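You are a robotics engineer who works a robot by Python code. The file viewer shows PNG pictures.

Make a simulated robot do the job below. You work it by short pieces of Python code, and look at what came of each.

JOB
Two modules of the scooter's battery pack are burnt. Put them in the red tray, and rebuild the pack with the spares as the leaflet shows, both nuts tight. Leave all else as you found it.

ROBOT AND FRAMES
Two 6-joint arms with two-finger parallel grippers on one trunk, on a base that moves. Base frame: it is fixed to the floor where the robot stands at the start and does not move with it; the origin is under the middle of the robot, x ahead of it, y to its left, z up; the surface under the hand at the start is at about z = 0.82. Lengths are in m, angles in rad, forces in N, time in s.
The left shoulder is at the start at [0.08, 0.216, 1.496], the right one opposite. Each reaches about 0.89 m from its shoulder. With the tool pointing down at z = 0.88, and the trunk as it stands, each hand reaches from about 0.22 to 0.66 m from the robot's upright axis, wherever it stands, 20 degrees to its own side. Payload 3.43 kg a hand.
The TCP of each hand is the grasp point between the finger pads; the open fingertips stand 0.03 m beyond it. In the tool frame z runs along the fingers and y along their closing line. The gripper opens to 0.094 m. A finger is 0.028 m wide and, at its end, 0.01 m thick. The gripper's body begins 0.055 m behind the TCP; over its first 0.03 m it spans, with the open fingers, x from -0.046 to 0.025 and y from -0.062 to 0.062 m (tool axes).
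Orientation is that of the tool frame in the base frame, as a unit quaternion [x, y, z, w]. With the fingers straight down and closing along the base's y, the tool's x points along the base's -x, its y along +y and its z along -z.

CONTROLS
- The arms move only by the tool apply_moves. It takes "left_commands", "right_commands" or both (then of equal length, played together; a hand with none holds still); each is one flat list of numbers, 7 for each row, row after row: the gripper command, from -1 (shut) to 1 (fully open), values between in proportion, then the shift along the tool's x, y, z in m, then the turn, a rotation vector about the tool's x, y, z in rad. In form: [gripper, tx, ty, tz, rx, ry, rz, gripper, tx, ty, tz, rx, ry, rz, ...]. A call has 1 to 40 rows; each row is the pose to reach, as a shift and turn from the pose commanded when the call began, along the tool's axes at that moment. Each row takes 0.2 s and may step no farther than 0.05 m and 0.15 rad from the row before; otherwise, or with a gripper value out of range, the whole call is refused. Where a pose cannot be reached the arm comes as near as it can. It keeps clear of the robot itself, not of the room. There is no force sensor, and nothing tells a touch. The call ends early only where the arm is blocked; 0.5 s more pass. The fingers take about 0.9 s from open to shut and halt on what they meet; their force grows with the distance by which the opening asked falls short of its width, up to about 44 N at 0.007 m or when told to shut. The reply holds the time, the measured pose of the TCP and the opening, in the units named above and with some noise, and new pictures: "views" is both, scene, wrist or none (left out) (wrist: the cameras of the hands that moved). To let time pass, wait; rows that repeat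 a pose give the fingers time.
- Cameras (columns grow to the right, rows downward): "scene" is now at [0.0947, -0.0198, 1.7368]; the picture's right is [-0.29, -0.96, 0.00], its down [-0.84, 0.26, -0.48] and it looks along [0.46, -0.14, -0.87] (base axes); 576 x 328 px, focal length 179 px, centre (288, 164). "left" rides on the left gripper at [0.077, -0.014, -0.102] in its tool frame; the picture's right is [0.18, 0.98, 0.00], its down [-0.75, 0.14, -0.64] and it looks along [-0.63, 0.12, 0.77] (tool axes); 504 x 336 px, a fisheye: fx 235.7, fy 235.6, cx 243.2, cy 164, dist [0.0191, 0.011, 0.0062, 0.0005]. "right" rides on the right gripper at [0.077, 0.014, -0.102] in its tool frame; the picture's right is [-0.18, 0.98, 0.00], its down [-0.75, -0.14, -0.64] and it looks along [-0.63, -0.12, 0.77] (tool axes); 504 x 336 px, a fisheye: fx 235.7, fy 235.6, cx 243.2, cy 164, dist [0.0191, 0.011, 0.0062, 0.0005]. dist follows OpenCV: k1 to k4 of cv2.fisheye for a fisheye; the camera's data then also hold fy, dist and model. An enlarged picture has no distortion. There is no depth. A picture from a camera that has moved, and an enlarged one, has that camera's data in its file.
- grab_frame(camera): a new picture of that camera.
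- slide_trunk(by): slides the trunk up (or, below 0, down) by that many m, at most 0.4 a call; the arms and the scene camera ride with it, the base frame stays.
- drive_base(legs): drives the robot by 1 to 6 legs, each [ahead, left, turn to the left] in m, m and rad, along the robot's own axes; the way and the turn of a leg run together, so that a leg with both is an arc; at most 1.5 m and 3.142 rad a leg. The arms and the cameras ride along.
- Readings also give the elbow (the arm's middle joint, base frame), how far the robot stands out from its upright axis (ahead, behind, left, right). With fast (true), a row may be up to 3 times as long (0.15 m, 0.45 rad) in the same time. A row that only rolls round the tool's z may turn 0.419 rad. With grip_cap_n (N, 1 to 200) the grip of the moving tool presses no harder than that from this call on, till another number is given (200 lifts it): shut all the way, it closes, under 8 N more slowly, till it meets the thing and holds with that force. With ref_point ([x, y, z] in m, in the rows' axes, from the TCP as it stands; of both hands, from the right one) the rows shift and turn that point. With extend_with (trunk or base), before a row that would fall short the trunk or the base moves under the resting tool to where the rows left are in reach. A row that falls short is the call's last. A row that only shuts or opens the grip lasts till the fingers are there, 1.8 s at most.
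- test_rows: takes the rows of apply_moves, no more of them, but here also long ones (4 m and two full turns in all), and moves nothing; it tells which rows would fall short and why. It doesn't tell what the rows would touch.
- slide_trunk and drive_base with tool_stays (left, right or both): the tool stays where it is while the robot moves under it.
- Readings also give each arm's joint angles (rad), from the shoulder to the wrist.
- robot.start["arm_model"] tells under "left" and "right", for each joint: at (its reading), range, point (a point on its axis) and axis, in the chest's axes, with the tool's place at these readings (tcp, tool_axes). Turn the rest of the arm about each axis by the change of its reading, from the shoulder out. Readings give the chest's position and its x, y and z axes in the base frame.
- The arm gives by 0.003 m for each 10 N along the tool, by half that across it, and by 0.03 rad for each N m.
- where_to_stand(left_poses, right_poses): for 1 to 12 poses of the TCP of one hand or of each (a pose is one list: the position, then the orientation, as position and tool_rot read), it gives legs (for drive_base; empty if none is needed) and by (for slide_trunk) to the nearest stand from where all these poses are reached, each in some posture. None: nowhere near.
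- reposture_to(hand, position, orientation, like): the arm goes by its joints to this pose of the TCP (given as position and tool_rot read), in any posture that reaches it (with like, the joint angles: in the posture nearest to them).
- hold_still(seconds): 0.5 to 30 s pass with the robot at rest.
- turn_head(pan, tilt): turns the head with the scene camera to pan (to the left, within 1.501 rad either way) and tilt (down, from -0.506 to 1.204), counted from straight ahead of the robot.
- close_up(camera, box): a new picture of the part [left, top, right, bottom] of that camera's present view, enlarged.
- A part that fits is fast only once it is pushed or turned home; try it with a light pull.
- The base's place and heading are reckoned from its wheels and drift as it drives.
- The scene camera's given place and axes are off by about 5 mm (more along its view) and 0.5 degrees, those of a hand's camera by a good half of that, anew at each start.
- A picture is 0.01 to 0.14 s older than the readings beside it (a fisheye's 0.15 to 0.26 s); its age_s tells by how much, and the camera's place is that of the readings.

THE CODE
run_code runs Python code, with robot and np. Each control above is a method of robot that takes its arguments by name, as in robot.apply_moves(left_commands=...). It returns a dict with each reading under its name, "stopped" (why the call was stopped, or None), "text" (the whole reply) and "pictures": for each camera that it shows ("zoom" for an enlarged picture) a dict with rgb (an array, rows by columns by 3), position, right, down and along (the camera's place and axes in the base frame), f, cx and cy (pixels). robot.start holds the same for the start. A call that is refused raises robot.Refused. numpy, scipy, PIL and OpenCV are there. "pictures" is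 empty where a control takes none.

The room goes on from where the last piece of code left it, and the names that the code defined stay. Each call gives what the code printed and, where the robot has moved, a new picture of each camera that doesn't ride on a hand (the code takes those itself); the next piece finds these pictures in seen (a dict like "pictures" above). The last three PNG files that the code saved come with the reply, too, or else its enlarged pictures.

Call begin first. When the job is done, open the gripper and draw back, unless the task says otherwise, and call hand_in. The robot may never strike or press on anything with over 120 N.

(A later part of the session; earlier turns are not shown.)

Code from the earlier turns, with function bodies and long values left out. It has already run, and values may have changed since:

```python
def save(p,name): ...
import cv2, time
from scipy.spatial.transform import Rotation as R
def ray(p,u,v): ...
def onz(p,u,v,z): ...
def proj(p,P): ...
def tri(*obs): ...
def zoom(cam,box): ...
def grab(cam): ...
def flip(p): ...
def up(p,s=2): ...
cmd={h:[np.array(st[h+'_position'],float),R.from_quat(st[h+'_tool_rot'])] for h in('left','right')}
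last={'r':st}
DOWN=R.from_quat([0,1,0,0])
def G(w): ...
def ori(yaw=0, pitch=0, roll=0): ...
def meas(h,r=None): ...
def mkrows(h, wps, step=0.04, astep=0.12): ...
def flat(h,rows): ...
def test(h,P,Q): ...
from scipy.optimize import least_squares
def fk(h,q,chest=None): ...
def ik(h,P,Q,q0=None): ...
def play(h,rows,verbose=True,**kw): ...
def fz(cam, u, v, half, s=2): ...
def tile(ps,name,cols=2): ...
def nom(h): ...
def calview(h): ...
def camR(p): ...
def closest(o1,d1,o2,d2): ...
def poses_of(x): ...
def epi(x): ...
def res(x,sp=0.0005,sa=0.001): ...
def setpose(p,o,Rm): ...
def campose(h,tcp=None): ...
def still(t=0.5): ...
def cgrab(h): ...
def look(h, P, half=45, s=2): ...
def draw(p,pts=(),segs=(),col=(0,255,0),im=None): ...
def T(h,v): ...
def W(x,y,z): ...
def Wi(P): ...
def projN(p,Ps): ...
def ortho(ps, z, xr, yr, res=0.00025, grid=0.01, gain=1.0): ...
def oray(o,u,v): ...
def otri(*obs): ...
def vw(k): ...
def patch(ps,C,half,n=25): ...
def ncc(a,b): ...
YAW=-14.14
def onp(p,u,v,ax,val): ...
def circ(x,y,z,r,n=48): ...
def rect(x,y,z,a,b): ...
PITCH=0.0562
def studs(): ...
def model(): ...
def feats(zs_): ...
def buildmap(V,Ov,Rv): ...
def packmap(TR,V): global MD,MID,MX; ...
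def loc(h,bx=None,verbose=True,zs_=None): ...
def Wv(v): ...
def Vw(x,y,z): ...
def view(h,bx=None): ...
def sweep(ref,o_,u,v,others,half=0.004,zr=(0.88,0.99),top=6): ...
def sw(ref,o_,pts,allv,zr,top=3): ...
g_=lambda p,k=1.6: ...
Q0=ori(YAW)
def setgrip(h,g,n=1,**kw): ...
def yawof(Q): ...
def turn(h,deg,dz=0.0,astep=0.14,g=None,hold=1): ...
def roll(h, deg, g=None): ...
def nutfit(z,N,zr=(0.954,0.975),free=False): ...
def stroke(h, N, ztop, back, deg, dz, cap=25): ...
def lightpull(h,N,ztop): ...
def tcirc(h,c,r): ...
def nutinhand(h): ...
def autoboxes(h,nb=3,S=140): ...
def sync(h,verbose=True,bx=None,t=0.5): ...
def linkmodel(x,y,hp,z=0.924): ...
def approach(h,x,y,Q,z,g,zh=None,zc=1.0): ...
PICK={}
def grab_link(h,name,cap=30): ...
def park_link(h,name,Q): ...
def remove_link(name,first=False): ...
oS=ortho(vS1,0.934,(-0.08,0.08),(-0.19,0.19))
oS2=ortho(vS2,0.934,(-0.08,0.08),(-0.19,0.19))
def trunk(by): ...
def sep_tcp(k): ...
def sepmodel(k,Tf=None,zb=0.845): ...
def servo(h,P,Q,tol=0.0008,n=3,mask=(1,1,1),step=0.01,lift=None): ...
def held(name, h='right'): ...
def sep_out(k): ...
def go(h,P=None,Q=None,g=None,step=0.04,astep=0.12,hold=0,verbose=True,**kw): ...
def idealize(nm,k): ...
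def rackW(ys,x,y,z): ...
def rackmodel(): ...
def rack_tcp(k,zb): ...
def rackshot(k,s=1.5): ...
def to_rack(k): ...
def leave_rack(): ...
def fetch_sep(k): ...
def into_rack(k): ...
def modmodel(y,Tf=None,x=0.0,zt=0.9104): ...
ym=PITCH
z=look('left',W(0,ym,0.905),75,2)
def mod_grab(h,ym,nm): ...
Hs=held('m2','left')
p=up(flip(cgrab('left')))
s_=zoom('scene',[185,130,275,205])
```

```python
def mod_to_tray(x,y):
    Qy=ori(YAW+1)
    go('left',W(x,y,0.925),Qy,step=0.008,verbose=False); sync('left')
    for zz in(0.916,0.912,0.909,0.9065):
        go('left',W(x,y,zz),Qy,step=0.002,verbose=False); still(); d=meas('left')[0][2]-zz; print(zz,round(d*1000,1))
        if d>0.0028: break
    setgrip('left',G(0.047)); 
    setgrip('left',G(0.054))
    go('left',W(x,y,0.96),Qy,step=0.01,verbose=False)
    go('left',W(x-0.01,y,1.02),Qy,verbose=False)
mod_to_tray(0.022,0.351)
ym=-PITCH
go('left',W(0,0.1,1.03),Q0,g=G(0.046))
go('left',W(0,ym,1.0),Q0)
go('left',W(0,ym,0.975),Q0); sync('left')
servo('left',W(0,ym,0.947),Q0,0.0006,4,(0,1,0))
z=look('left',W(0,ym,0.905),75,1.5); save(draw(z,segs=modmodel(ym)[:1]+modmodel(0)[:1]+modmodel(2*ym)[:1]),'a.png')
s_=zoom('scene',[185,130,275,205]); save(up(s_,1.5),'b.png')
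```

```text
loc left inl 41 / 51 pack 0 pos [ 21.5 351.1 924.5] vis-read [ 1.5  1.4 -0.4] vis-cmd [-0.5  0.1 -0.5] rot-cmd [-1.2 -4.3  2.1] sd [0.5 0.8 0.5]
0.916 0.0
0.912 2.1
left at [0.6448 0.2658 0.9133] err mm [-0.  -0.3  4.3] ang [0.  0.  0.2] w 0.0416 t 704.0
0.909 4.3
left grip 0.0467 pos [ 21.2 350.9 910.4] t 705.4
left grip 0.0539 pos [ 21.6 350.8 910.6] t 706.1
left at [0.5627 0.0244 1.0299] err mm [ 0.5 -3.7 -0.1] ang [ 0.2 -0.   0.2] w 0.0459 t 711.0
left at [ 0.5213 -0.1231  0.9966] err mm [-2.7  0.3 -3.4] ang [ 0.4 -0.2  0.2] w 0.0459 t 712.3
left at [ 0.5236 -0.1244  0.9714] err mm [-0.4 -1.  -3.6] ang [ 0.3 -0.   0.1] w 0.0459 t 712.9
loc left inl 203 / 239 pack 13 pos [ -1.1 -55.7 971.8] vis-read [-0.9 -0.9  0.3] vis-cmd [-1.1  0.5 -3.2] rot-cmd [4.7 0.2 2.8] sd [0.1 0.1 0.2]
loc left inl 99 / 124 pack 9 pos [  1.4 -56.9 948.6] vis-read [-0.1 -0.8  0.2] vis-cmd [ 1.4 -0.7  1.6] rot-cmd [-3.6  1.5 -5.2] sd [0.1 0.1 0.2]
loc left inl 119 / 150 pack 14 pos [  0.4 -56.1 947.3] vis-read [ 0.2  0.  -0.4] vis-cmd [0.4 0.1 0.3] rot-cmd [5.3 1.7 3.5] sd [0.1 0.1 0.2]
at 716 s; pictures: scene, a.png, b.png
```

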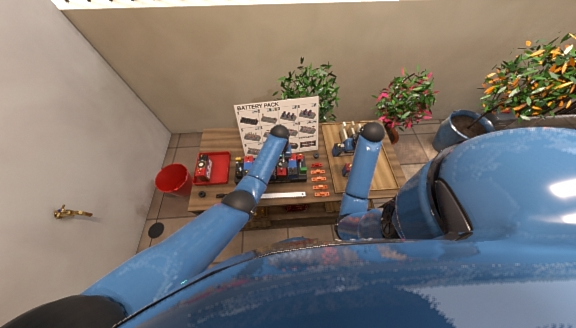

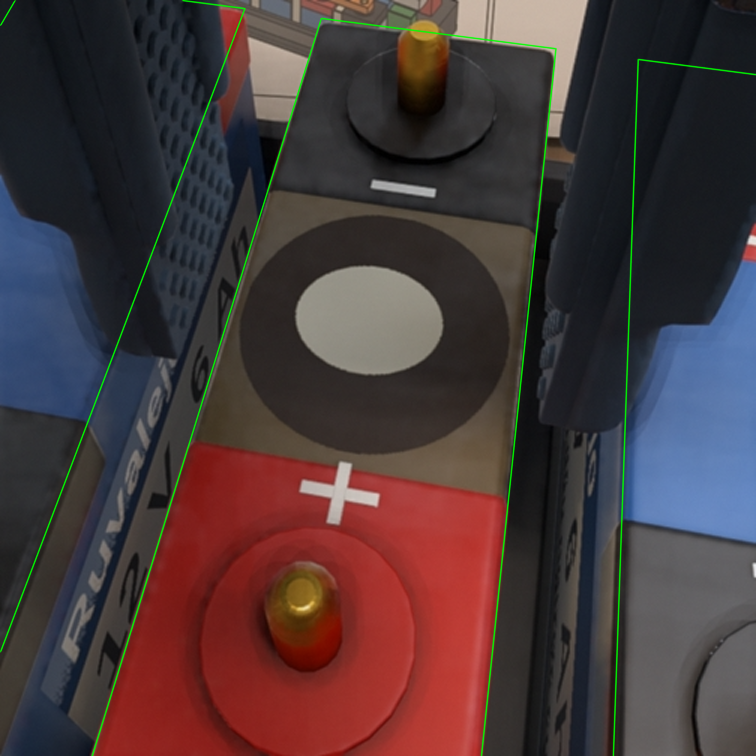

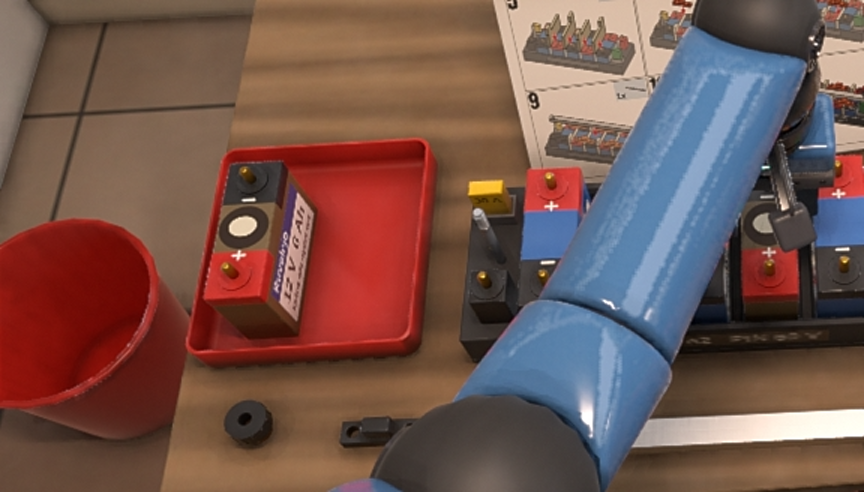

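```python
o=mod_grab('left',ym,'m4'); assert 0.039<last['r']['left_grip_width']<0.043
go('left',W(0,ym,1.01),Q0,step=0.008,verbose=False)
go('left',W(0,ym,1.06),Q0,step=0.015); sync('left')
go('left',W(0.022,0.281,1.06),Q0,step=0.02)
go('left',W(0.022,0.281,0.95),ori(YAW+1),step=0.012); sync('left')
mod_to_tray(0.022,0.281)
go('left',W(-0.06,0.34,1.02),ori(YAW,5))
tile(o,'a.png'); s_=zoom('scene',[185,125,325,210]); save(up(s_,2),'b.png')
```

```text
loc left inl 56 / 74 pack 10 pos [  0.1 -56.4 935.3] vis-read [0.7 0.4 1.1] vis-cmd [ 0.1 -0.2  1.3] rot-cmd [-2.9 -6.2  4.3] sd [0.1 0.2 0.2]
loc left inl 22 / 38 pack 4 pos [ -0.7 -57.9 921. ] vis-read [-0.4 -0.3 -0.9] vis-cmd [-0.7 -1.7  1.5] rot-cmd [-3.2 -6.3  5.2] sd [0.2 0.1 0.3]
left grip 0.0417 pos [ -0.1 -56.3 921.1] t 721.5
loc left inl 26 / 56 pack 7 pos [ -1.  -56.2 920.6] vis-read [-0.9  0.2 -0.5] vis-cmd [-1.  -0.   1.1] rot-cmd [-4.  -4.6 -4.7] sd [0.2 0.1 0.3]
loc left inl 94 / 113 pack 6 pos [ -0.4 -56.2 946. ] vis-read [ 0.8  0.8 -0.5] vis-cmd [-0.4  0.   1. ] rot-cmd [-4.6 -3.  -3.7] sd [0.1 0.2 0.2]
left at [ 0.5237 -0.1261  1.0608] err mm [-0.3 -2.7  0.8] ang [-0.2 -0.1 -0.2] w 0.0417 t 728.2
loc left inl 143 / 172 pack 14 pos [   1.   -57.7 1060.6] vis-read [ 0.5  1.1 -0.1] vis-cmd [ 1.  -1.5  0.6] rot-cmd [-3.9 -2.7 -2.9] sd [0.2 0.3 0.2]
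left at [0.6276 0.2006 1.0615] err mm [-0.1  2.4  1.5] ang [-0.1  0.   0.1] w 0.0417 t 733.1
left at [0.624  0.2012 0.9505] err mm [-3.7  3.   0.5] ang [-0.1  0.1  0.1] w 0.0417 t 735.5
loc left inl 465 / 539 pack 1 pos [ 18.  282.6 952.1] vis-read [ 0.2  0.5 -1.2] vis-cmd [-4.   1.6  2.1] rot-cmd [-1.5  1.3  1.7] sd [0.3 0.2 0.3]
loc left inl 183 / 224 pack 0 pos [ 22.7 281.1 922.6] vis-read [ 0.5  1.1 -0.1] vis-cmd [ 0.7  0.1 -2.4] rot-cmd [-1.9  1.5  1.2] sd [0.3 0.3 0.3]
0.916 0.2
0.912 1.5
left at [0.6291 0.197  0.9133] err mm [ 1.4 -1.2  4.3] ang [ 0.1 -0.2  0.2] w 0.0417 t 742.1
0.909 4.3
left grip 0.0464 pos [ 23.  281.4 909.4] t 743.4
left grip 0.0537 pos [ 23.  281.1 909.3] t 744.2
left at [0.6205 0.2008 1.0232] err mm [2.5 0.1 3.2] ang [-0.  -0.2  0.2] w 0.0537 t 746.9
left at [0.5641 0.2747 1.0198] err mm [ 1.5 -0.8 -0.2] ang [ 0.2  0.  -0. ] w 0.0537 t 748.1
at 748 s; pictures: scene, a.png, b.png
```

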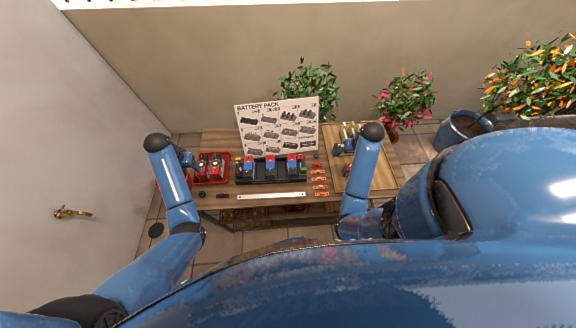

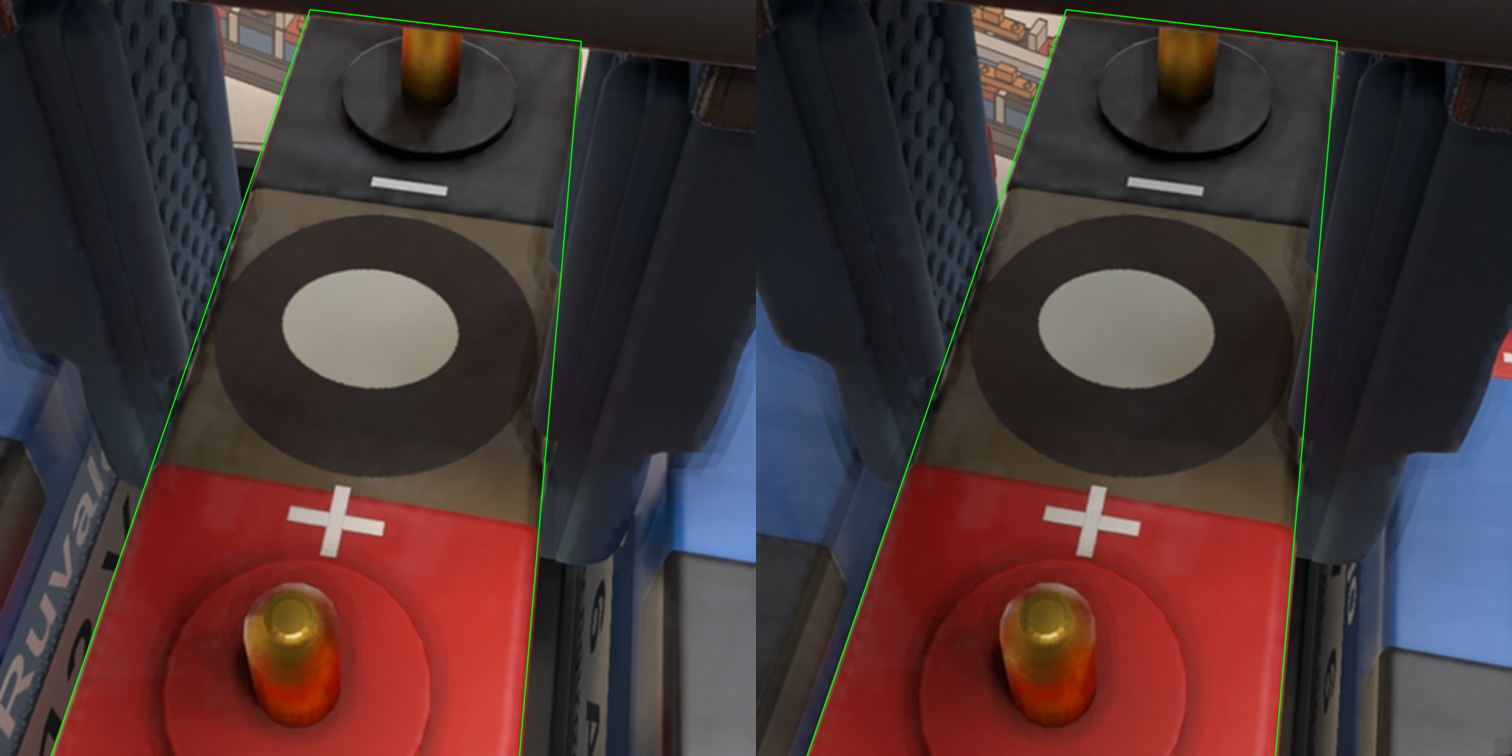

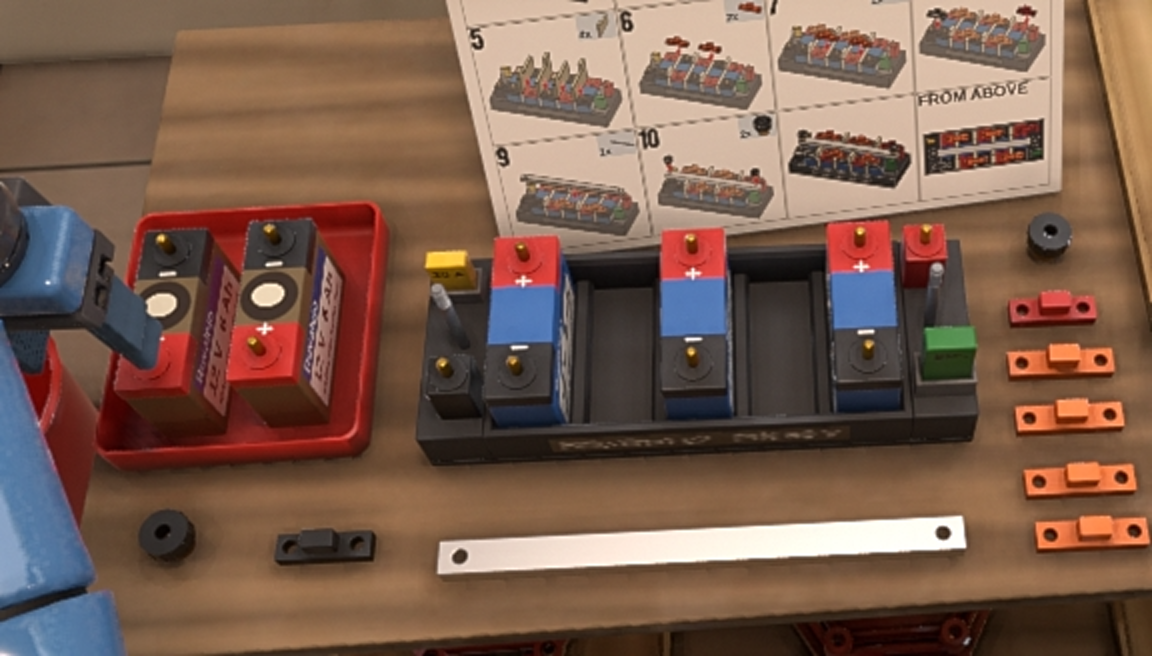

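```python
trunk(0.035)
go('right',W(0.02,-0.056,1.02),Q0); sync('right'); vP1=view('right')
z=look('right',W(0.0,-0.0562,0.85),75,2); zP1=z
go('right',W(0.05,0.04,1.02),ori(YAW-10)); sync('right'); vP2=view('right')
o1=ortho(vP1,0.86,(-0.085,0.085),(-0.11,0.11),0.0003); o2=ortho(vP2,0.86,(-0.085,0.085),(-0.11,0.11),0.0003)
tile([g_(o1,1.8),g_(o2,1.8)],'a.png',2); save(g_(z,1.8),'b.png')
```

```text
trunk moved 0.03259999999999996 None
left [ 2.  -0.8  2.6]
right [-1.6 -1.2  1.2]
right at [ 0.5429 -0.1295  1.0192] err mm [-0.6 -1.4 -0.8] ang [-0.2  0.  -0.1] w 0.0937 t 752.4
loc right inl 306 / 346 pack 16 pos [  20.3  -57.2 1020. ] vis-read [0.6 0.8 0.7] vis-cmd [ 0.3 -1.2 -0. ] rot-cmd [-2.4 -0.2 -1.5] sd [0.2 0.2 0.2]
right at [ 0.5956 -0.0432  1.0192] err mm [-0.4 -0.9 -0.8] ang [ 0.1 -0.2  0. ] w 0.0937 t 754.0
loc right inl 261 / 301 pack 19 pos [  50.    37.2 1019. ] vis-read [ 0.9 -0.6 -0.3] vis-cmd [-0.  -2.8 -1. ] rot-cmd [ 2.8 -3.3  0.7] sd [0.2 0.2 0.2]
at 754 s; pictures: scene, a.png, b.png
```

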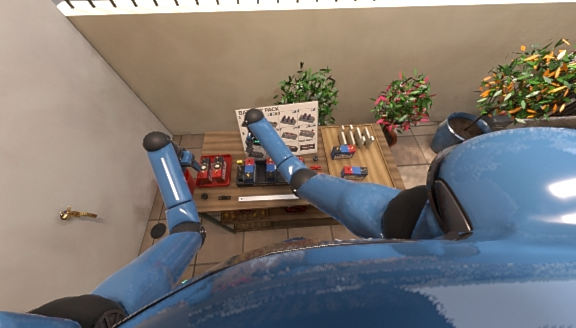

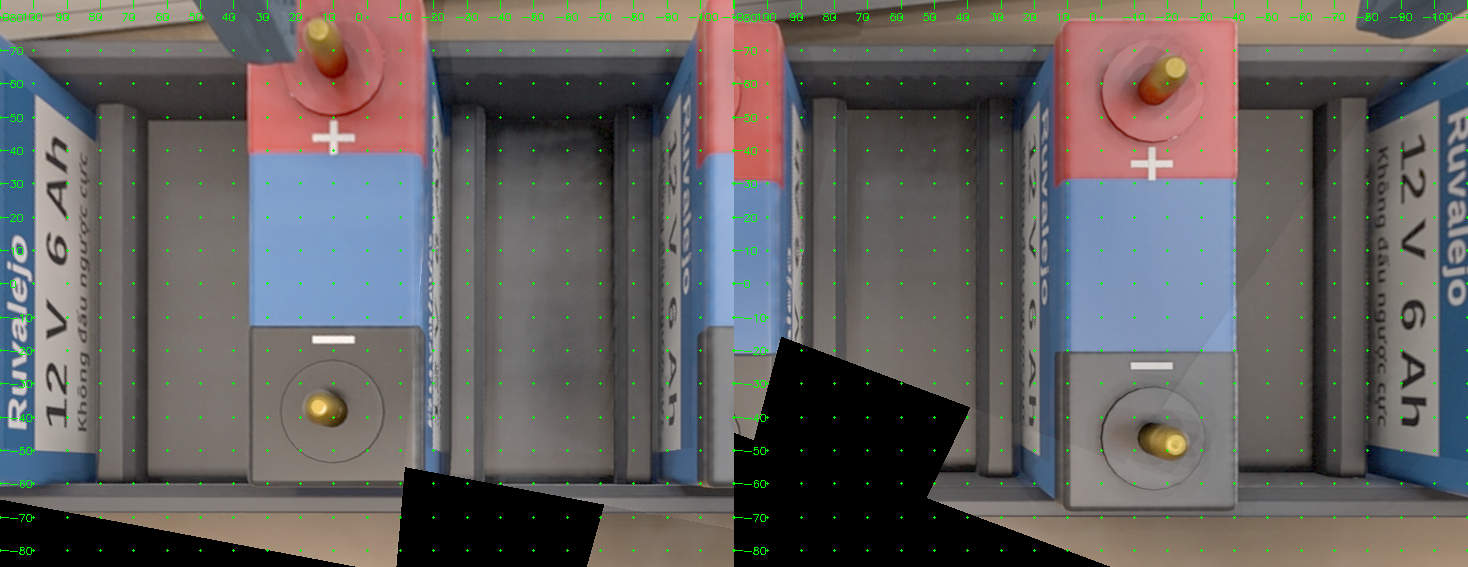

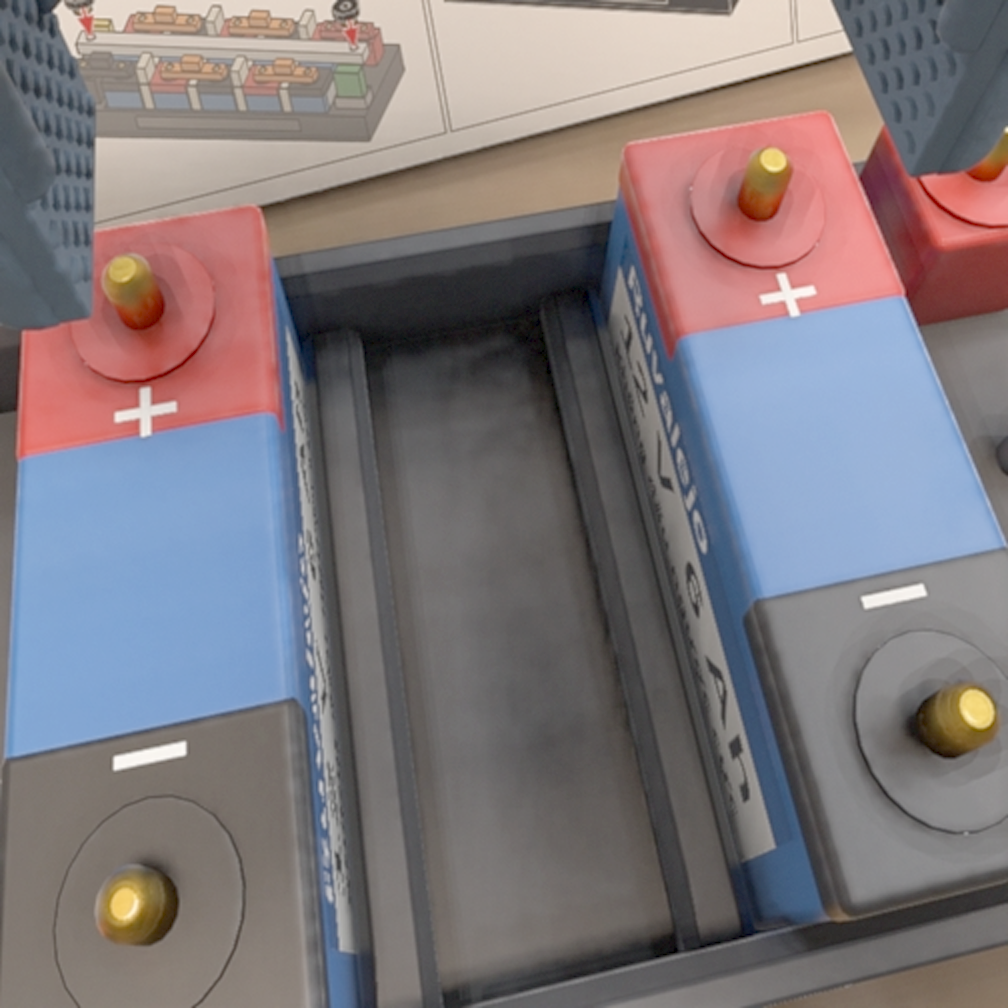

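```python
def ocirc(x,y,z,r,n=40): a=np.linspace(0,2*np.pi,n+1); return np.c_[x+r*np.cos(a),y+r*np.sin(a),z+0*a]
def oline(a,b,n=16): return np.linspace(a,b,n)
def oplus(x,z,l=0.005,w=0.0008):
    return [oline([x+s*w*1.5,t*w,z],[x+s*l*0.95,t*w,z],4) for s in(-1,1) for t in(-1,1)]+[oline([x+t*w,s*w*1.5,z],[x+t*w,s*l*0.95,z],4) for s in(-1,1) for t in(-1,1)]
# module frame: origin top centre, plus end at -x
MODC=[ocirc(s*0.042,0,0.0017,0.0125) for s in(-1,1)]+[ocirc(-0.042,0,0.0166,0.002,20)]+oplus(-0.0246,0.0002)+[oline([0.0246+t*0.0008,-0.0045,0.0002],[0.0246+t*0.0008,0.0045,0.0002],8) for t in(-1,1)]+[oline([s*0.0215,-0.019,0],[s*0.0215,0.019,0]) for s in(-1,1)]
def edgefit(pics,curves,P0,Q0_,sig,rng_=(14,7,4,3),verbose=True):
    # object pose (P0,Q0_); sig: prior sd for object-frame dx,dy,dz,rx,ry,rz
    if isinstance(pics,dict): pics=[pics]
    pts=np.vstack([(c[1:]+c[:-1])/2 for c in curves]); tan=np.vstack([c[1:]-c[:-1] for c in curves]); tan/=np.linalg.norm(tan,axis=1)[:,None]
    sig=np.array(sig,float); x=np.zeros(6); gs=[cv2.GaussianBlur(p['rgb'].astype(np.float32),(0,0),1.0) for p in pics]
    tf=lambda x,p:P0+Q0_.apply(R.from_rotvec(x[3:]).apply(p)+x[:3])
    for rg in rng_:
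        obs=[]
        for p,g in zip(pics,gs):
            u,v=projN(p,tf(x,pts)); u2,v2=projN(p,tf(x,pts+tan*1e-4)); n_=np.c_[-(v2-v),u2-u]; n_/=np.linalg.norm(n_,axis=1)[:,None]+1e-12
            s=np.arange(-rg-1,rg+1.01,0.5); U=(u[:,None]+n_[:,:1]*s).astype(np.float32); Vv=(v[:,None]+n_[:,1:]*s).astype(np.float32)
            hh,ww=g.shape[:2]; ok=(U.min(1)>0)&(U.max(1)<ww-1)&(Vv.min(1)>0)&(Vv.max(1)<hh-1)
            prof=cv2.remap(g,np.clip(U,-9,9e3),np.clip(Vv,-9,9e3),cv2.INTER_LINEAR); gr=np.linalg.norm(prof[:,4:]-prof[:,:-4],axis=2); ss=s[2:-2]
            k=(np.minimum(gr,60)*np.exp(-0.5*(ss/rg)**2)+gr*1e-2).argmax(1); st_=gr[np.arange(len(k)),k]; ok&=st_>5
            obs.append((p,pts[ok],np.c_[u,v][ok]+n_[ok]*ss[k[ok]][:,None],n_[ok]))
        def f(x):
            o=[]
            for p,pp,tg,n_ in obs:
                u,v=projN(p,tf(x,pp)); e=((np.c_[u,v]-tg)*n_).sum(1)/(0.25*rg); o.append(np.sign(e)*np.sqrt(np.log1p(e*e))*0.7)
            return np.r_[np.concatenate(o),x/sig]
        x=least_squares(f,x,x_scale=sig).x
    e=f(x)[:-6]
    if verbose: print('fit d mm',np.round(x[:3]*1000,1),'rot deg',np.round(np.degrees(x[3:]),2),'good',int((abs(e)<0.6).sum()),'/',len(pts)*len(pics))
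    return P0+Q0_.apply(x[:3]),Q0_*R.from_rotvec(x[3:])
def odraw(p,curves,pose,col=(0,255,0)): return draw(p,segs=[pose[0]+pose[1].apply(c) for c in curves],col=col)
def Rz(deg): return R.from_euler('z',YAW+deg,degrees=True)
SB=(W(-0.034,-0.445,0.9075),Rz(-96.4)); SA=(W(0.1002,-0.4108,0.9075),Rz(92.2))
go('right',W(0.0,-0.2,1.03),Q0,g=G(0.056))
go('right',W(-0.034,-0.445,1.0),ori(YAW-96.4)); sync('right')
go('right',W(-0.034,-0.445,0.955),ori(YAW-96.4),step=0.015); sync('right')
z=look('right',SB[0],75,1.5); SB2=edgefit(z,MODC,*SB,[.002,.002,.001,.001,.001,.02],(24,14,7,4,3)); save(odraw(z,MODC,SB2),'a.png')
```

```text
right at [ 0.4867 -0.2619  1.0304] err mm [-2.2  0.9  0.4] ang [0.4 0.2 0. ] w 0.0562 t 756.5
right at [ 0.394  -0.4915  1.0035] err mm [-2.1  0.6  3.5] ang [-0.2  0.3 -0.1] w 0.0562 t 760.0
loc right inl 1 / 1 pack 1 pos [ -36.4 -444.6 1002.8] vis-read [-0.4  0.2 -0.2] vis-cmd [-2.4  0.4  2.8] rot-cmd [ 2.7  3.2 -1.3] sd [0.6 0.5 0.9]
right at [ 0.3967 -0.4911  0.9561] err mm [0.6 1.  1.1] ang [ 0.3  0.2 -0.1] w 0.0562 t 761.6
loc right inl 0 / 1 pack 0 pos [ -33.6 -444.1  956.5] vis-read [-0.1 -0.  -0.1] vis-cmd [0.4 0.9 1.5] rot-cmd [ 2.6  3.  -1.3] sd [1.  0.9 1. ]
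fit d mm [-0.2  1.8 -1.3] rot deg [ 0.   -0.01  0.02] good 72 / 168
at 762 s; pictures: scene, a.png
```

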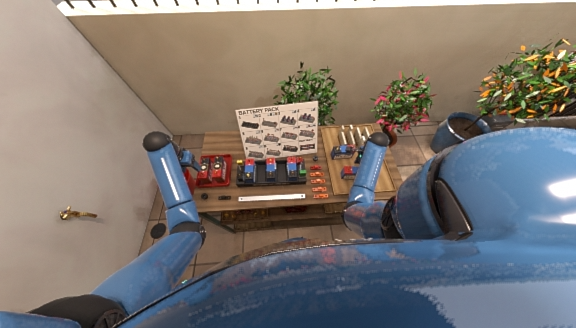

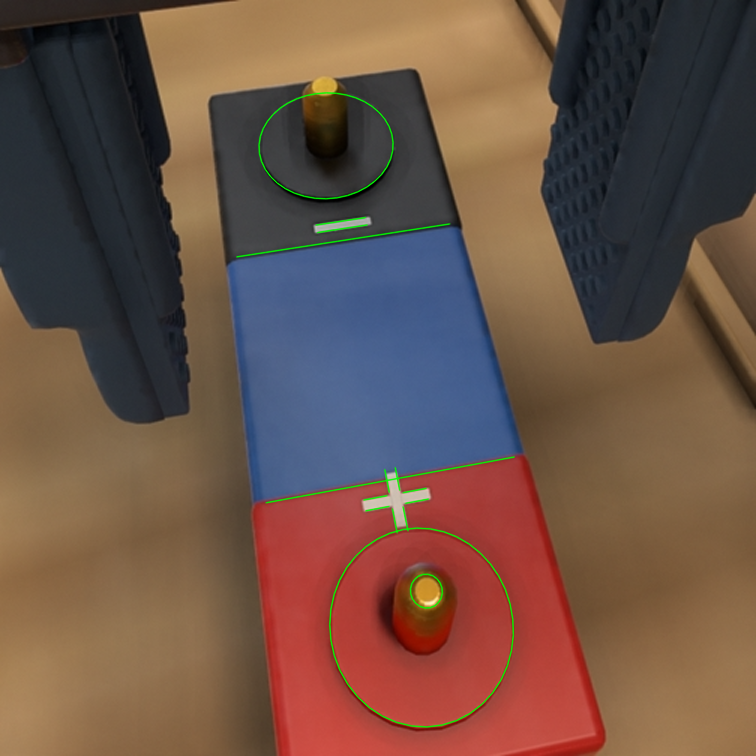

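```python
def pick_spare(S2,nm):
    Qg=S2[1]*DOWN; Qg=ori(yawof(Qg)); P=S2[0]+[0,0,0.009]
    go('right',P+[0,0,0.02],Qg,step=0.01,verbose=False)
    go('right',P,Qg,step=0.005,verbose=False); sync('right')
    setgrip('right',-1,grip_cap_n=200)
    go('right',cmd['right'][0]+[0,0,0.02],step=0.004,verbose=False); sync('right')
    return inhand_mod(nm)
INH={}
def inhand_mod(nm,pr=None):
    Pt,Qt=meas('right'); z=look('right',T('right',[0.005,0,0.012]),85,1.5)
    o0=pr or (np.array([0,0,0.009]),DOWN.inv())
    ps=edgefit(z,MODC,Pt+Qt.apply(o0[0]),Qt*o0[1],[.002,.0007,.002,.003,.01,.005],(24,14,7,4,3))
    INH[nm]=(Qt.inv().apply(ps[0]-Pt),Qt.inv()*ps[1]); print(nm,'in hand',np.round(INH[nm][0]*1000,1),np.round(np.degrees((DOWN*INH[nm][1]).as_rotvec()),2))
    return odraw(z,MODC,ps)
a=pick_spare(SB2,'B'); save(a,'a.png')
```

```text
loc right inl 0 / 0 pack 0 pos [ -32.4 -444.9  915. ] vis-read [0. 0. 0.] vis-cmd [-0.3  0.1 -0.2] rot-cmd [ 1.7 -4.1  2.7] sd [1. 1. 1.]
right grip 0.0418 pos [ -32.7 -443.3  914.6] t 766.7
loc right inl 0 / 0 pack 0 pos [ -32.1 -445.6  934.7] vis-read [0. 0. 0.] vis-cmd [ 0.3 -0.7 -0.4] rot-cmd [-6.7  2.1  1.1] sd [1. 1. 1.]
fit d mm [ 1.1 -0.   0.8] rot deg [ 0.02 -0.22 -0.08] good 75 / 168
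B in hand [-1.1 -0.   8.2] [ 0.02 -0.22 -0.08]
at 769 s; pictures: scene, a.png
```

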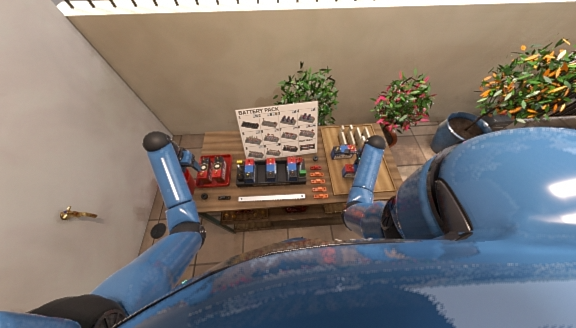

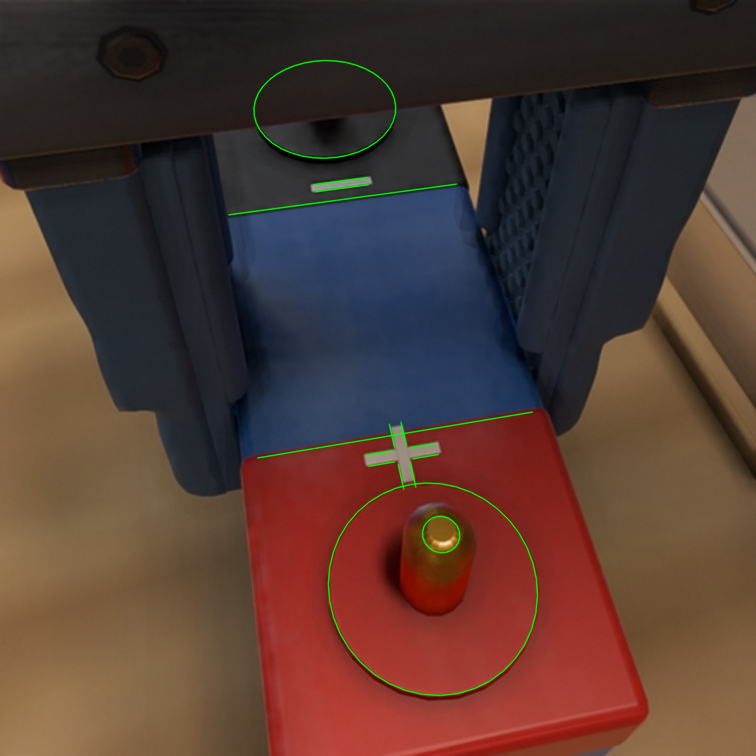

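```python
def obj_tcp(nm,Pobj,Qobj):
    t,Qo=INH[nm]; Qt=Qobj*Qo.inv(); return Pobj-Qt.apply(t),Qt
def carry_mod(nm,y):
    P=cmd['right'][0]; yw=yawof(cmd['right'][1])
    go('right',[P[0],P[1],1.035],cmd['right'][1],step=0.015,verbose=False)
    go('right',W(0.03,-0.36,1.045),Q0,step=0.02,verbose=False)
    go('right',W(0.03,-0.30,1.068),ori(YAW,6),step=0.02,verbose=False)
    go('right',W(0.01,y,1.068),ori(YAW,6),step=0.02,verbose=False)
    Pt,Qt=obj_tcp(nm,W(0,y,0.9104+0.115),Rz(0)); go('right',Pt,Qt,step=0.015,verbose=False); sync('right')
    Pt,Qt=obj_tcp(nm,W(0,y,0.9104+0.088),Rz(0)); servo('right',Pt,Qt,0.0015,2)
carry_mod('B',PITCH)
a=inhand_mod('B',INH['B'])
z=look('right',W(0,0,0.91),75,1.5); ps=edgefit(z,MODC,W(0,0,0.9104),Rz(180),[.002,.002,.002,.001,.001,.01]); 
tile([a,odraw(z,MODC,ps)],'a.png'); s_=zoom('scene',[225,125,335,205]); save(up(s_,1.5),'b.png')
```

```text
loc right inl 163 / 216 pack 16 pos [   0.3   56.5 1034.1] vis-read [ 2.4 -0.7 -0.4] vis-cmd [1.4 0.2 0.5] rot-cmd [ 2.9 -1.3 -4.7] sd [0.3 0.3 0.4]
loc right inl 79 / 106 pack 14 pos [  -1.5   56.7 1008.1] vis-read [ 0.8  0.7 -0.6] vis-cmd [-0.4  0.5  1.5] rot-cmd [2.2 2.5 3.8] sd [0.2 0.2 0.4]
loc right inl 85 / 118 pack 17 pos [  -1.5   56.4 1005.3] vis-read [ 0.3  0.7 -1.7] vis-cmd [-0.4  0.2 -1.3] rot-cmd [-6.2 -1.9 -2.9] sd [0.2 0.2 0.3]
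fit d mm [-0.1 -0.   0.4] rot deg [ 0.08  0.27 -0.02] good 84 / 168
B in hand [-1.  -0.1  7.8] [ 0.09  0.05 -0.1 ]
fit d mm [-1.   0.8 -2.1] rot deg [-0.   -0.   -0.64] good 52 / 168
at 784 s; pictures: scene, a.png, b.png
```

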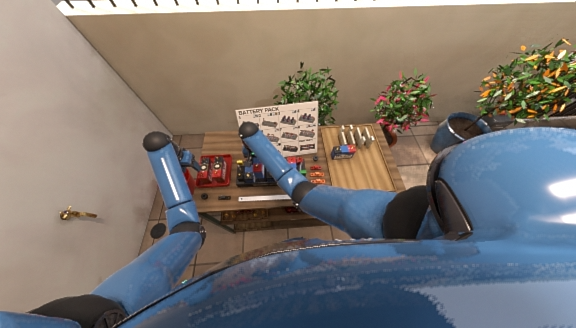

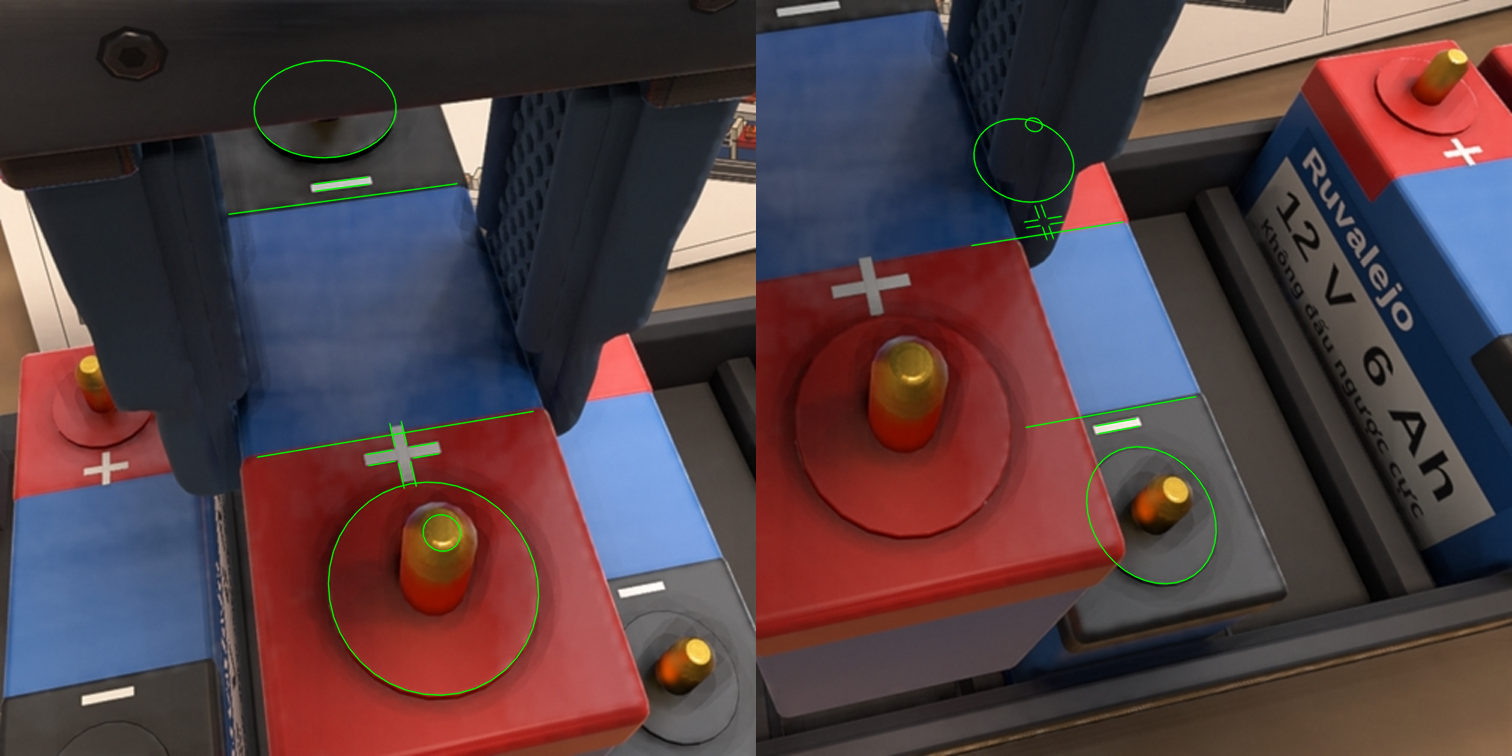

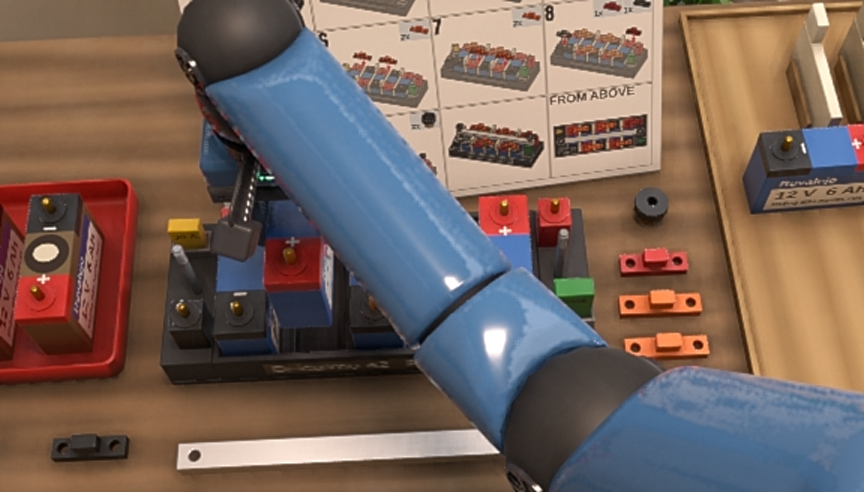

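```python
def objpose(nm,h='right'):
    Pt,Qt=meas(h); return Pt+Qt.apply(INH[nm][0]),Qt*INH[nm][1]
def report(nm,Pt_,Qt_,h='right'):
    Po,Qo=objpose(nm,h); d=np.round(Wv(Po-Pt_)*1000,1); a=np.round(np.degrees(Wv((Qo*Qt_.inv()).as_rotvec())),2); print('   ',nm,'off target mm',d,'deg',a); return d
def insert_mod(nm,y):
    tgt=W(0,y,0.9104)
    Pt,Qt=obj_tcp(nm,tgt+[0,0,0.044],Rz(0)); servo('right',Pt,Qt,0.001,3,(1,1,0),step=0.008)
    for dz in(0.030,0.019,0.009):
        Pt,Qt=obj_tcp(nm,tgt+[0,0,dz],Rz(0)); go('right',Pt,Qt,step=0.003,verbose=False); still(); loc('right',autoboxes('right')); d=report(nm,tgt+[0,0,dz],Rz(0))
        if d[2]>3.5: return False
    Pt,Qt=obj_tcp(nm,tgt+[0,0,-0.003],Rz(0)); go('right',Pt,Qt,step=0.002,verbose=False); still(); loc('right',autoboxes('right')); d=report(nm,tgt,Rz(0))
    return True
print(insert_mod('B',PITCH)); a=inhand_mod('B',INH['B']); report('B',W(0,PITCH,0.9104),Rz(0)); save(a,'a.png')
```

```text
loc right inl 37 / 52 pack 15 pos [ -0.5  56.1 962.3] vis-read [ 1.3  0.1 -0.8] vis-cmd [ 0.5 -0.2  0.1] rot-cmd [4.4 3.6 6.1] sd [0.2 0.2 0.3]
loc right inl 21 / 43 pack 3 pos [ -1.2  57.7 947.8] vis-read [ 1.5  0.3 -1. ] vis-cmd [-0.2  1.5 -0.4] rot-cmd [-4.3 -3.3 -1.8] sd [0.5 0.5 0.4]
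    B off target mm [-0.2  1.4 -0.4] deg [-0.25 -0.19 -0.1 ]
loc right inl 25 / 43 pack 8 pos [ -0.2  56.9 937.6] vis-read [ 0.8 -0.2 -0.9] vis-cmd [0.8 0.7 0.4] rot-cmd [-5.6 -1.9 -3.1] sd [0.2 0.2 0.3]
    B off target mm [0.9 0.6 0.4] deg [-0.32 -0.11 -0.18]
loc right inl 25 / 51 pack 1 pos [ -1.8  57.2 926.7] vis-read [-0.3  0.8 -0.6] vis-cmd [-0.8  0.9 -0.5] rot-cmd [-7.5 -6.3  0.9] sd [0.3 0.3 0.5]
    B off target mm [-0.8  0.8 -0.5] deg [-0.43 -0.36  0.05]
loc right inl 30 / 54 pack 7 pos [ -0.7  56.  917.3] vis-read [0.4 0.1 0.1] vis-cmd [ 0.3 -0.3  2.2] rot-cmd [-3.3 -5.6  0.7] sd [0.2 0.2 0.3]
    B off target mm [ 0.4 -0.3 -0.8] deg [-0.19 -0.32  0.04]
True
fit d mm [-0.1  0.   0.3] rot deg [0.21 0.35 0.03] good 64 / 168
B in hand [-0.9 -0.   7.5] [ 0.31  0.4  -0.06]
    B off target mm [ 0.3 -0.3 -0.6] deg [0.02 0.03 0.07]
at 794 s; pictures: scene, a.png
```

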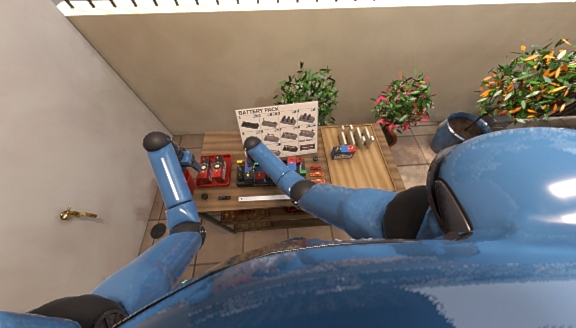

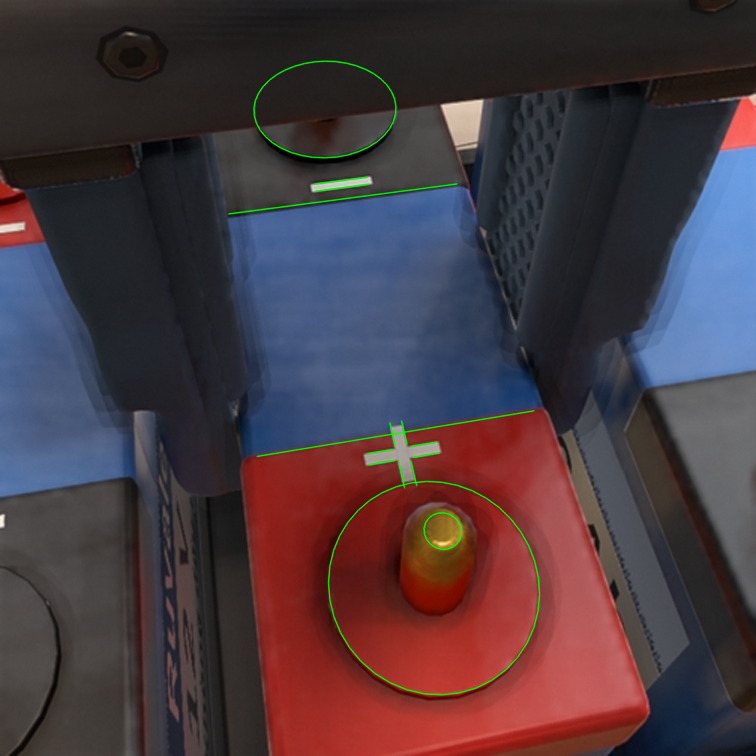

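```python
def release_mod(y):
    go('right',cmd['right'][0]+[0,0,0.0012],verbose=False)
    setgrip('right',G(0.046))
    go('right',cmd['right'][0]+[0,0,0.03],step=0.004,verbose=False)
    go('right',W(0.01,y,1.0),Q0,step=0.02,verbose=False); sync('right')
    z=look('right',W(0,y,0.91),75,1.5); ps=edgefit(z,MODC,W(0,y,0.9104),Rz(0),[.002,.002,.001,.001,.001,.01]); return odraw(z,MODC,ps)
a=release_mod(PITCH)
go('right',W(0.04,-0.2,1.02),ori(YAW+30),g=G(0.051))
go('right',W(0.1002,-0.4108,1.0),ori(YAW+92.2)); sync('right')
go('right',W(0.1002,-0.4108,0.955),ori(YAW+92.2),step=0.015); sync('right')
z=look('right',SA[0],75,1.5); SA2=edgefit(z,MODC,*SA,[.002,.002,.001,.001,.001,.02],(24,14,7,4,3)); tile([a,odraw(z,MODC,SA2)],'a.png'); save(up(flip(cgrab('right'))),'b.png')
```

```text
right grip 0.0458 pos [ -2.3  55.4 915.8] t 796.1
loc right inl 170 / 217 pack 26 pos [  9.9  55.1 999.2] vis-read [ 0.8  0.8 -1.4] vis-cmd [-0.1 -1.1 -0.8] rot-cmd [-4.4 -5.4  1.1] sd [0.2 0.1 0.3]
fit d mm [ 0.4 -0.6 -1.1] rot deg [ 0.01  0.02 -0.15] good 73 / 168
right at [ 0.522  -0.273   1.0205] err mm [-5.7 -0.4  0.5] ang [ 0.2  0.  -0.1] w 0.0506 t 801.9
right at [ 0.5312 -0.4892  1.0017] err mm [-3.4  2.5  1.7] ang [-0.1  0.3 -0.2] w 0.0506 t 804.4
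loc right inl 5 / 12 pack 0 pos [  96.  -408.6 1002.2] vis-read [-0.1  0.7  0.7] vis-cmd [-4.2  2.2  2.2] rot-cmd [-4.3  3.5 -6.8] sd [0.5 0.7 0.8]
right at [ 0.5326 -0.4902  0.954 ] err mm [-2.   1.5 -1. ] ang [ 0.2 -0.3  0. ] w 0.0506 t 806.6
loc right inl 0 / 0 pack 0 pos [  98.1 -409.9  954.1] vis-read [0. 0. 0.] vis-cmd [-2.1  0.9 -0.9] rot-cmd [ 4.8 -3.6  0.2] sd [1. 1. 1.]
fit d mm [ 0.2 -0.9  0.5] rot deg [ 0.02 -0.03  0.32] good 89 / 168
at 807 s; pictures: scene, a.png, b.png
```

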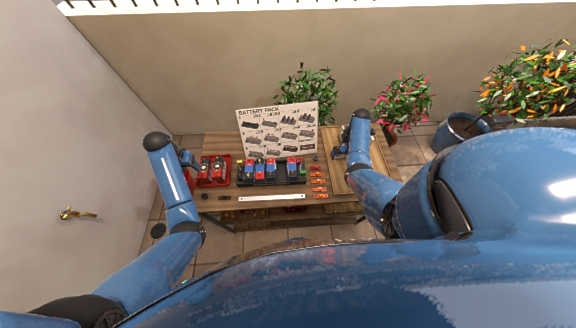

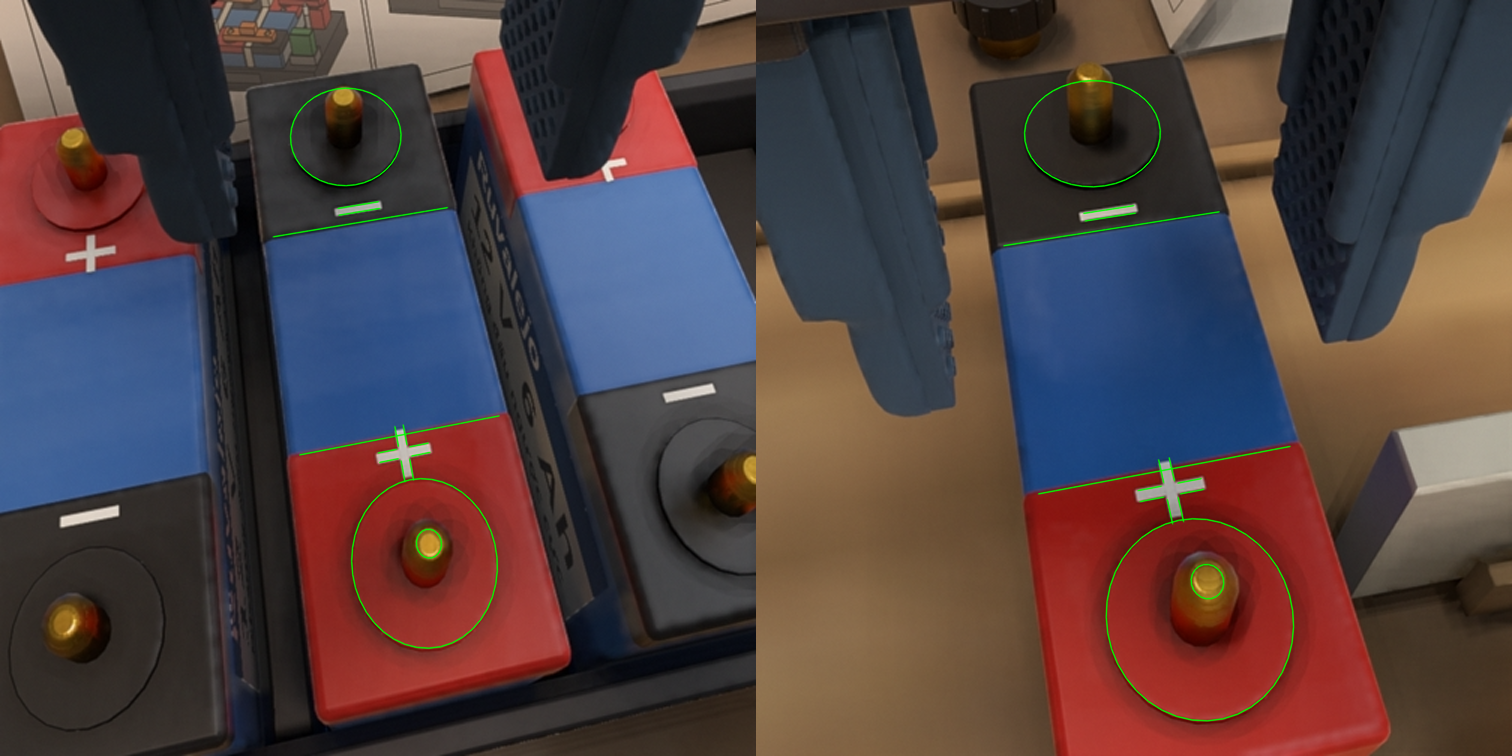

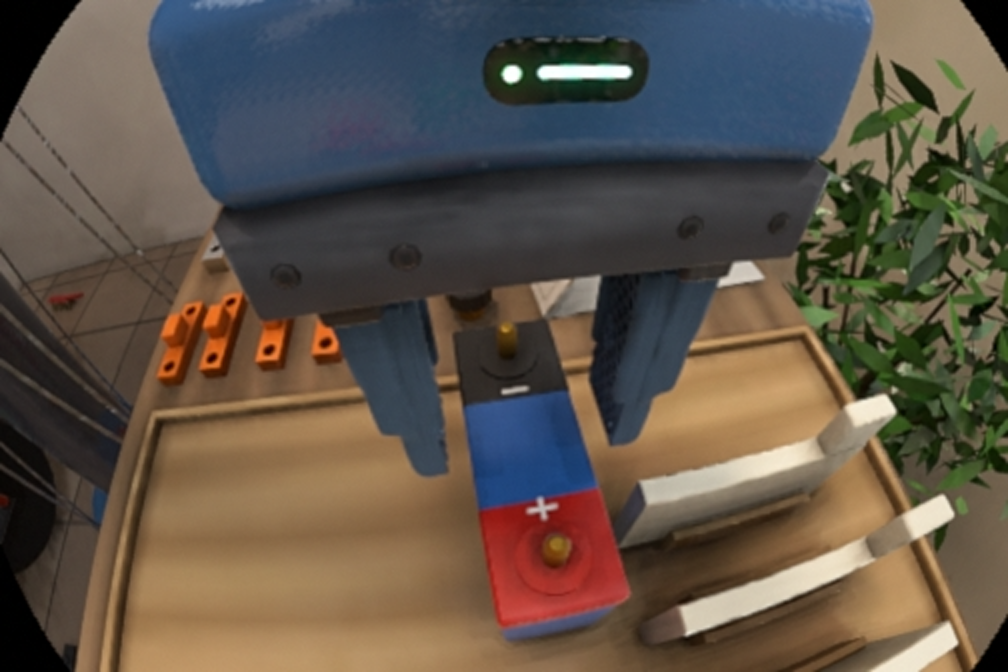

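```python
a=pick_spare(SA2,'A'); assert 0.039<last['r']['right_grip_width']<0.043
carry_mod('A',-PITCH)
b=inhand_mod('A',INH['A']); tile([a,b],'a.png')
```

```text
loc right inl 0 / 0 pack 0 pos [ 101.5 -410.1  916.4] vis-read [0. 0. 0.] vis-cmd [ 0.4  0.5 -0.6] rot-cmd [ 3.2 -2.4  3. ] sd [1. 1. 1.]
right grip 0.0421 pos [ 101.4 -410.1  916.4] t 811.4
loc right inl 0 / 0 pack 0 pos [ 101.5 -411.2  936. ] vis-read [0. 0. 0.] vis-cmd [ 0.1 -0.9 -0.7] rot-cmd [-0.3  0.2  1.2] sd [1. 1. 1.]
fit d mm [ 0.3 -0.1 -1. ] rot deg [ 0.1  -0.29 -0.05] good 96 / 168
A in hand [-0.3 -0.1 10. ] [ 0.1  -0.29 -0.05]
right at [ 0.5381 -0.1257  1.0695] err mm [4.4 0.1 1.5] ang [ 0.2  0.3 -0. ] w 0.0421 t 823.6
loc right inl 123 / 144 pack 22 pos [   1.5  -55.2 1036.9] vis-read [ 0.1 -0.1 -0.8] vis-cmd [1.7 0.9 1.5] rot-cmd [ 1.6  0.2 -2.6] sd [0.2 0.3 0.3]
loc right inl 107 / 130 pack 14 pos [   0.2  -56.3 1008.1] vis-read [ 0.8  0.6 -0.3] vis-cmd [ 0.4 -0.2 -0.3] rot-cmd [ 1.8 -0.3 -2.7] sd [0.2 0.3 0.3]
fit d mm [0.  0.  0.1] rot deg [ 0.08  0.34 -0.06] good 69 / 168
A in hand [-0.3 -0.1  9.9] [ 0.18  0.05 -0.11]
at 826 s; pictures: scene, a.png
```

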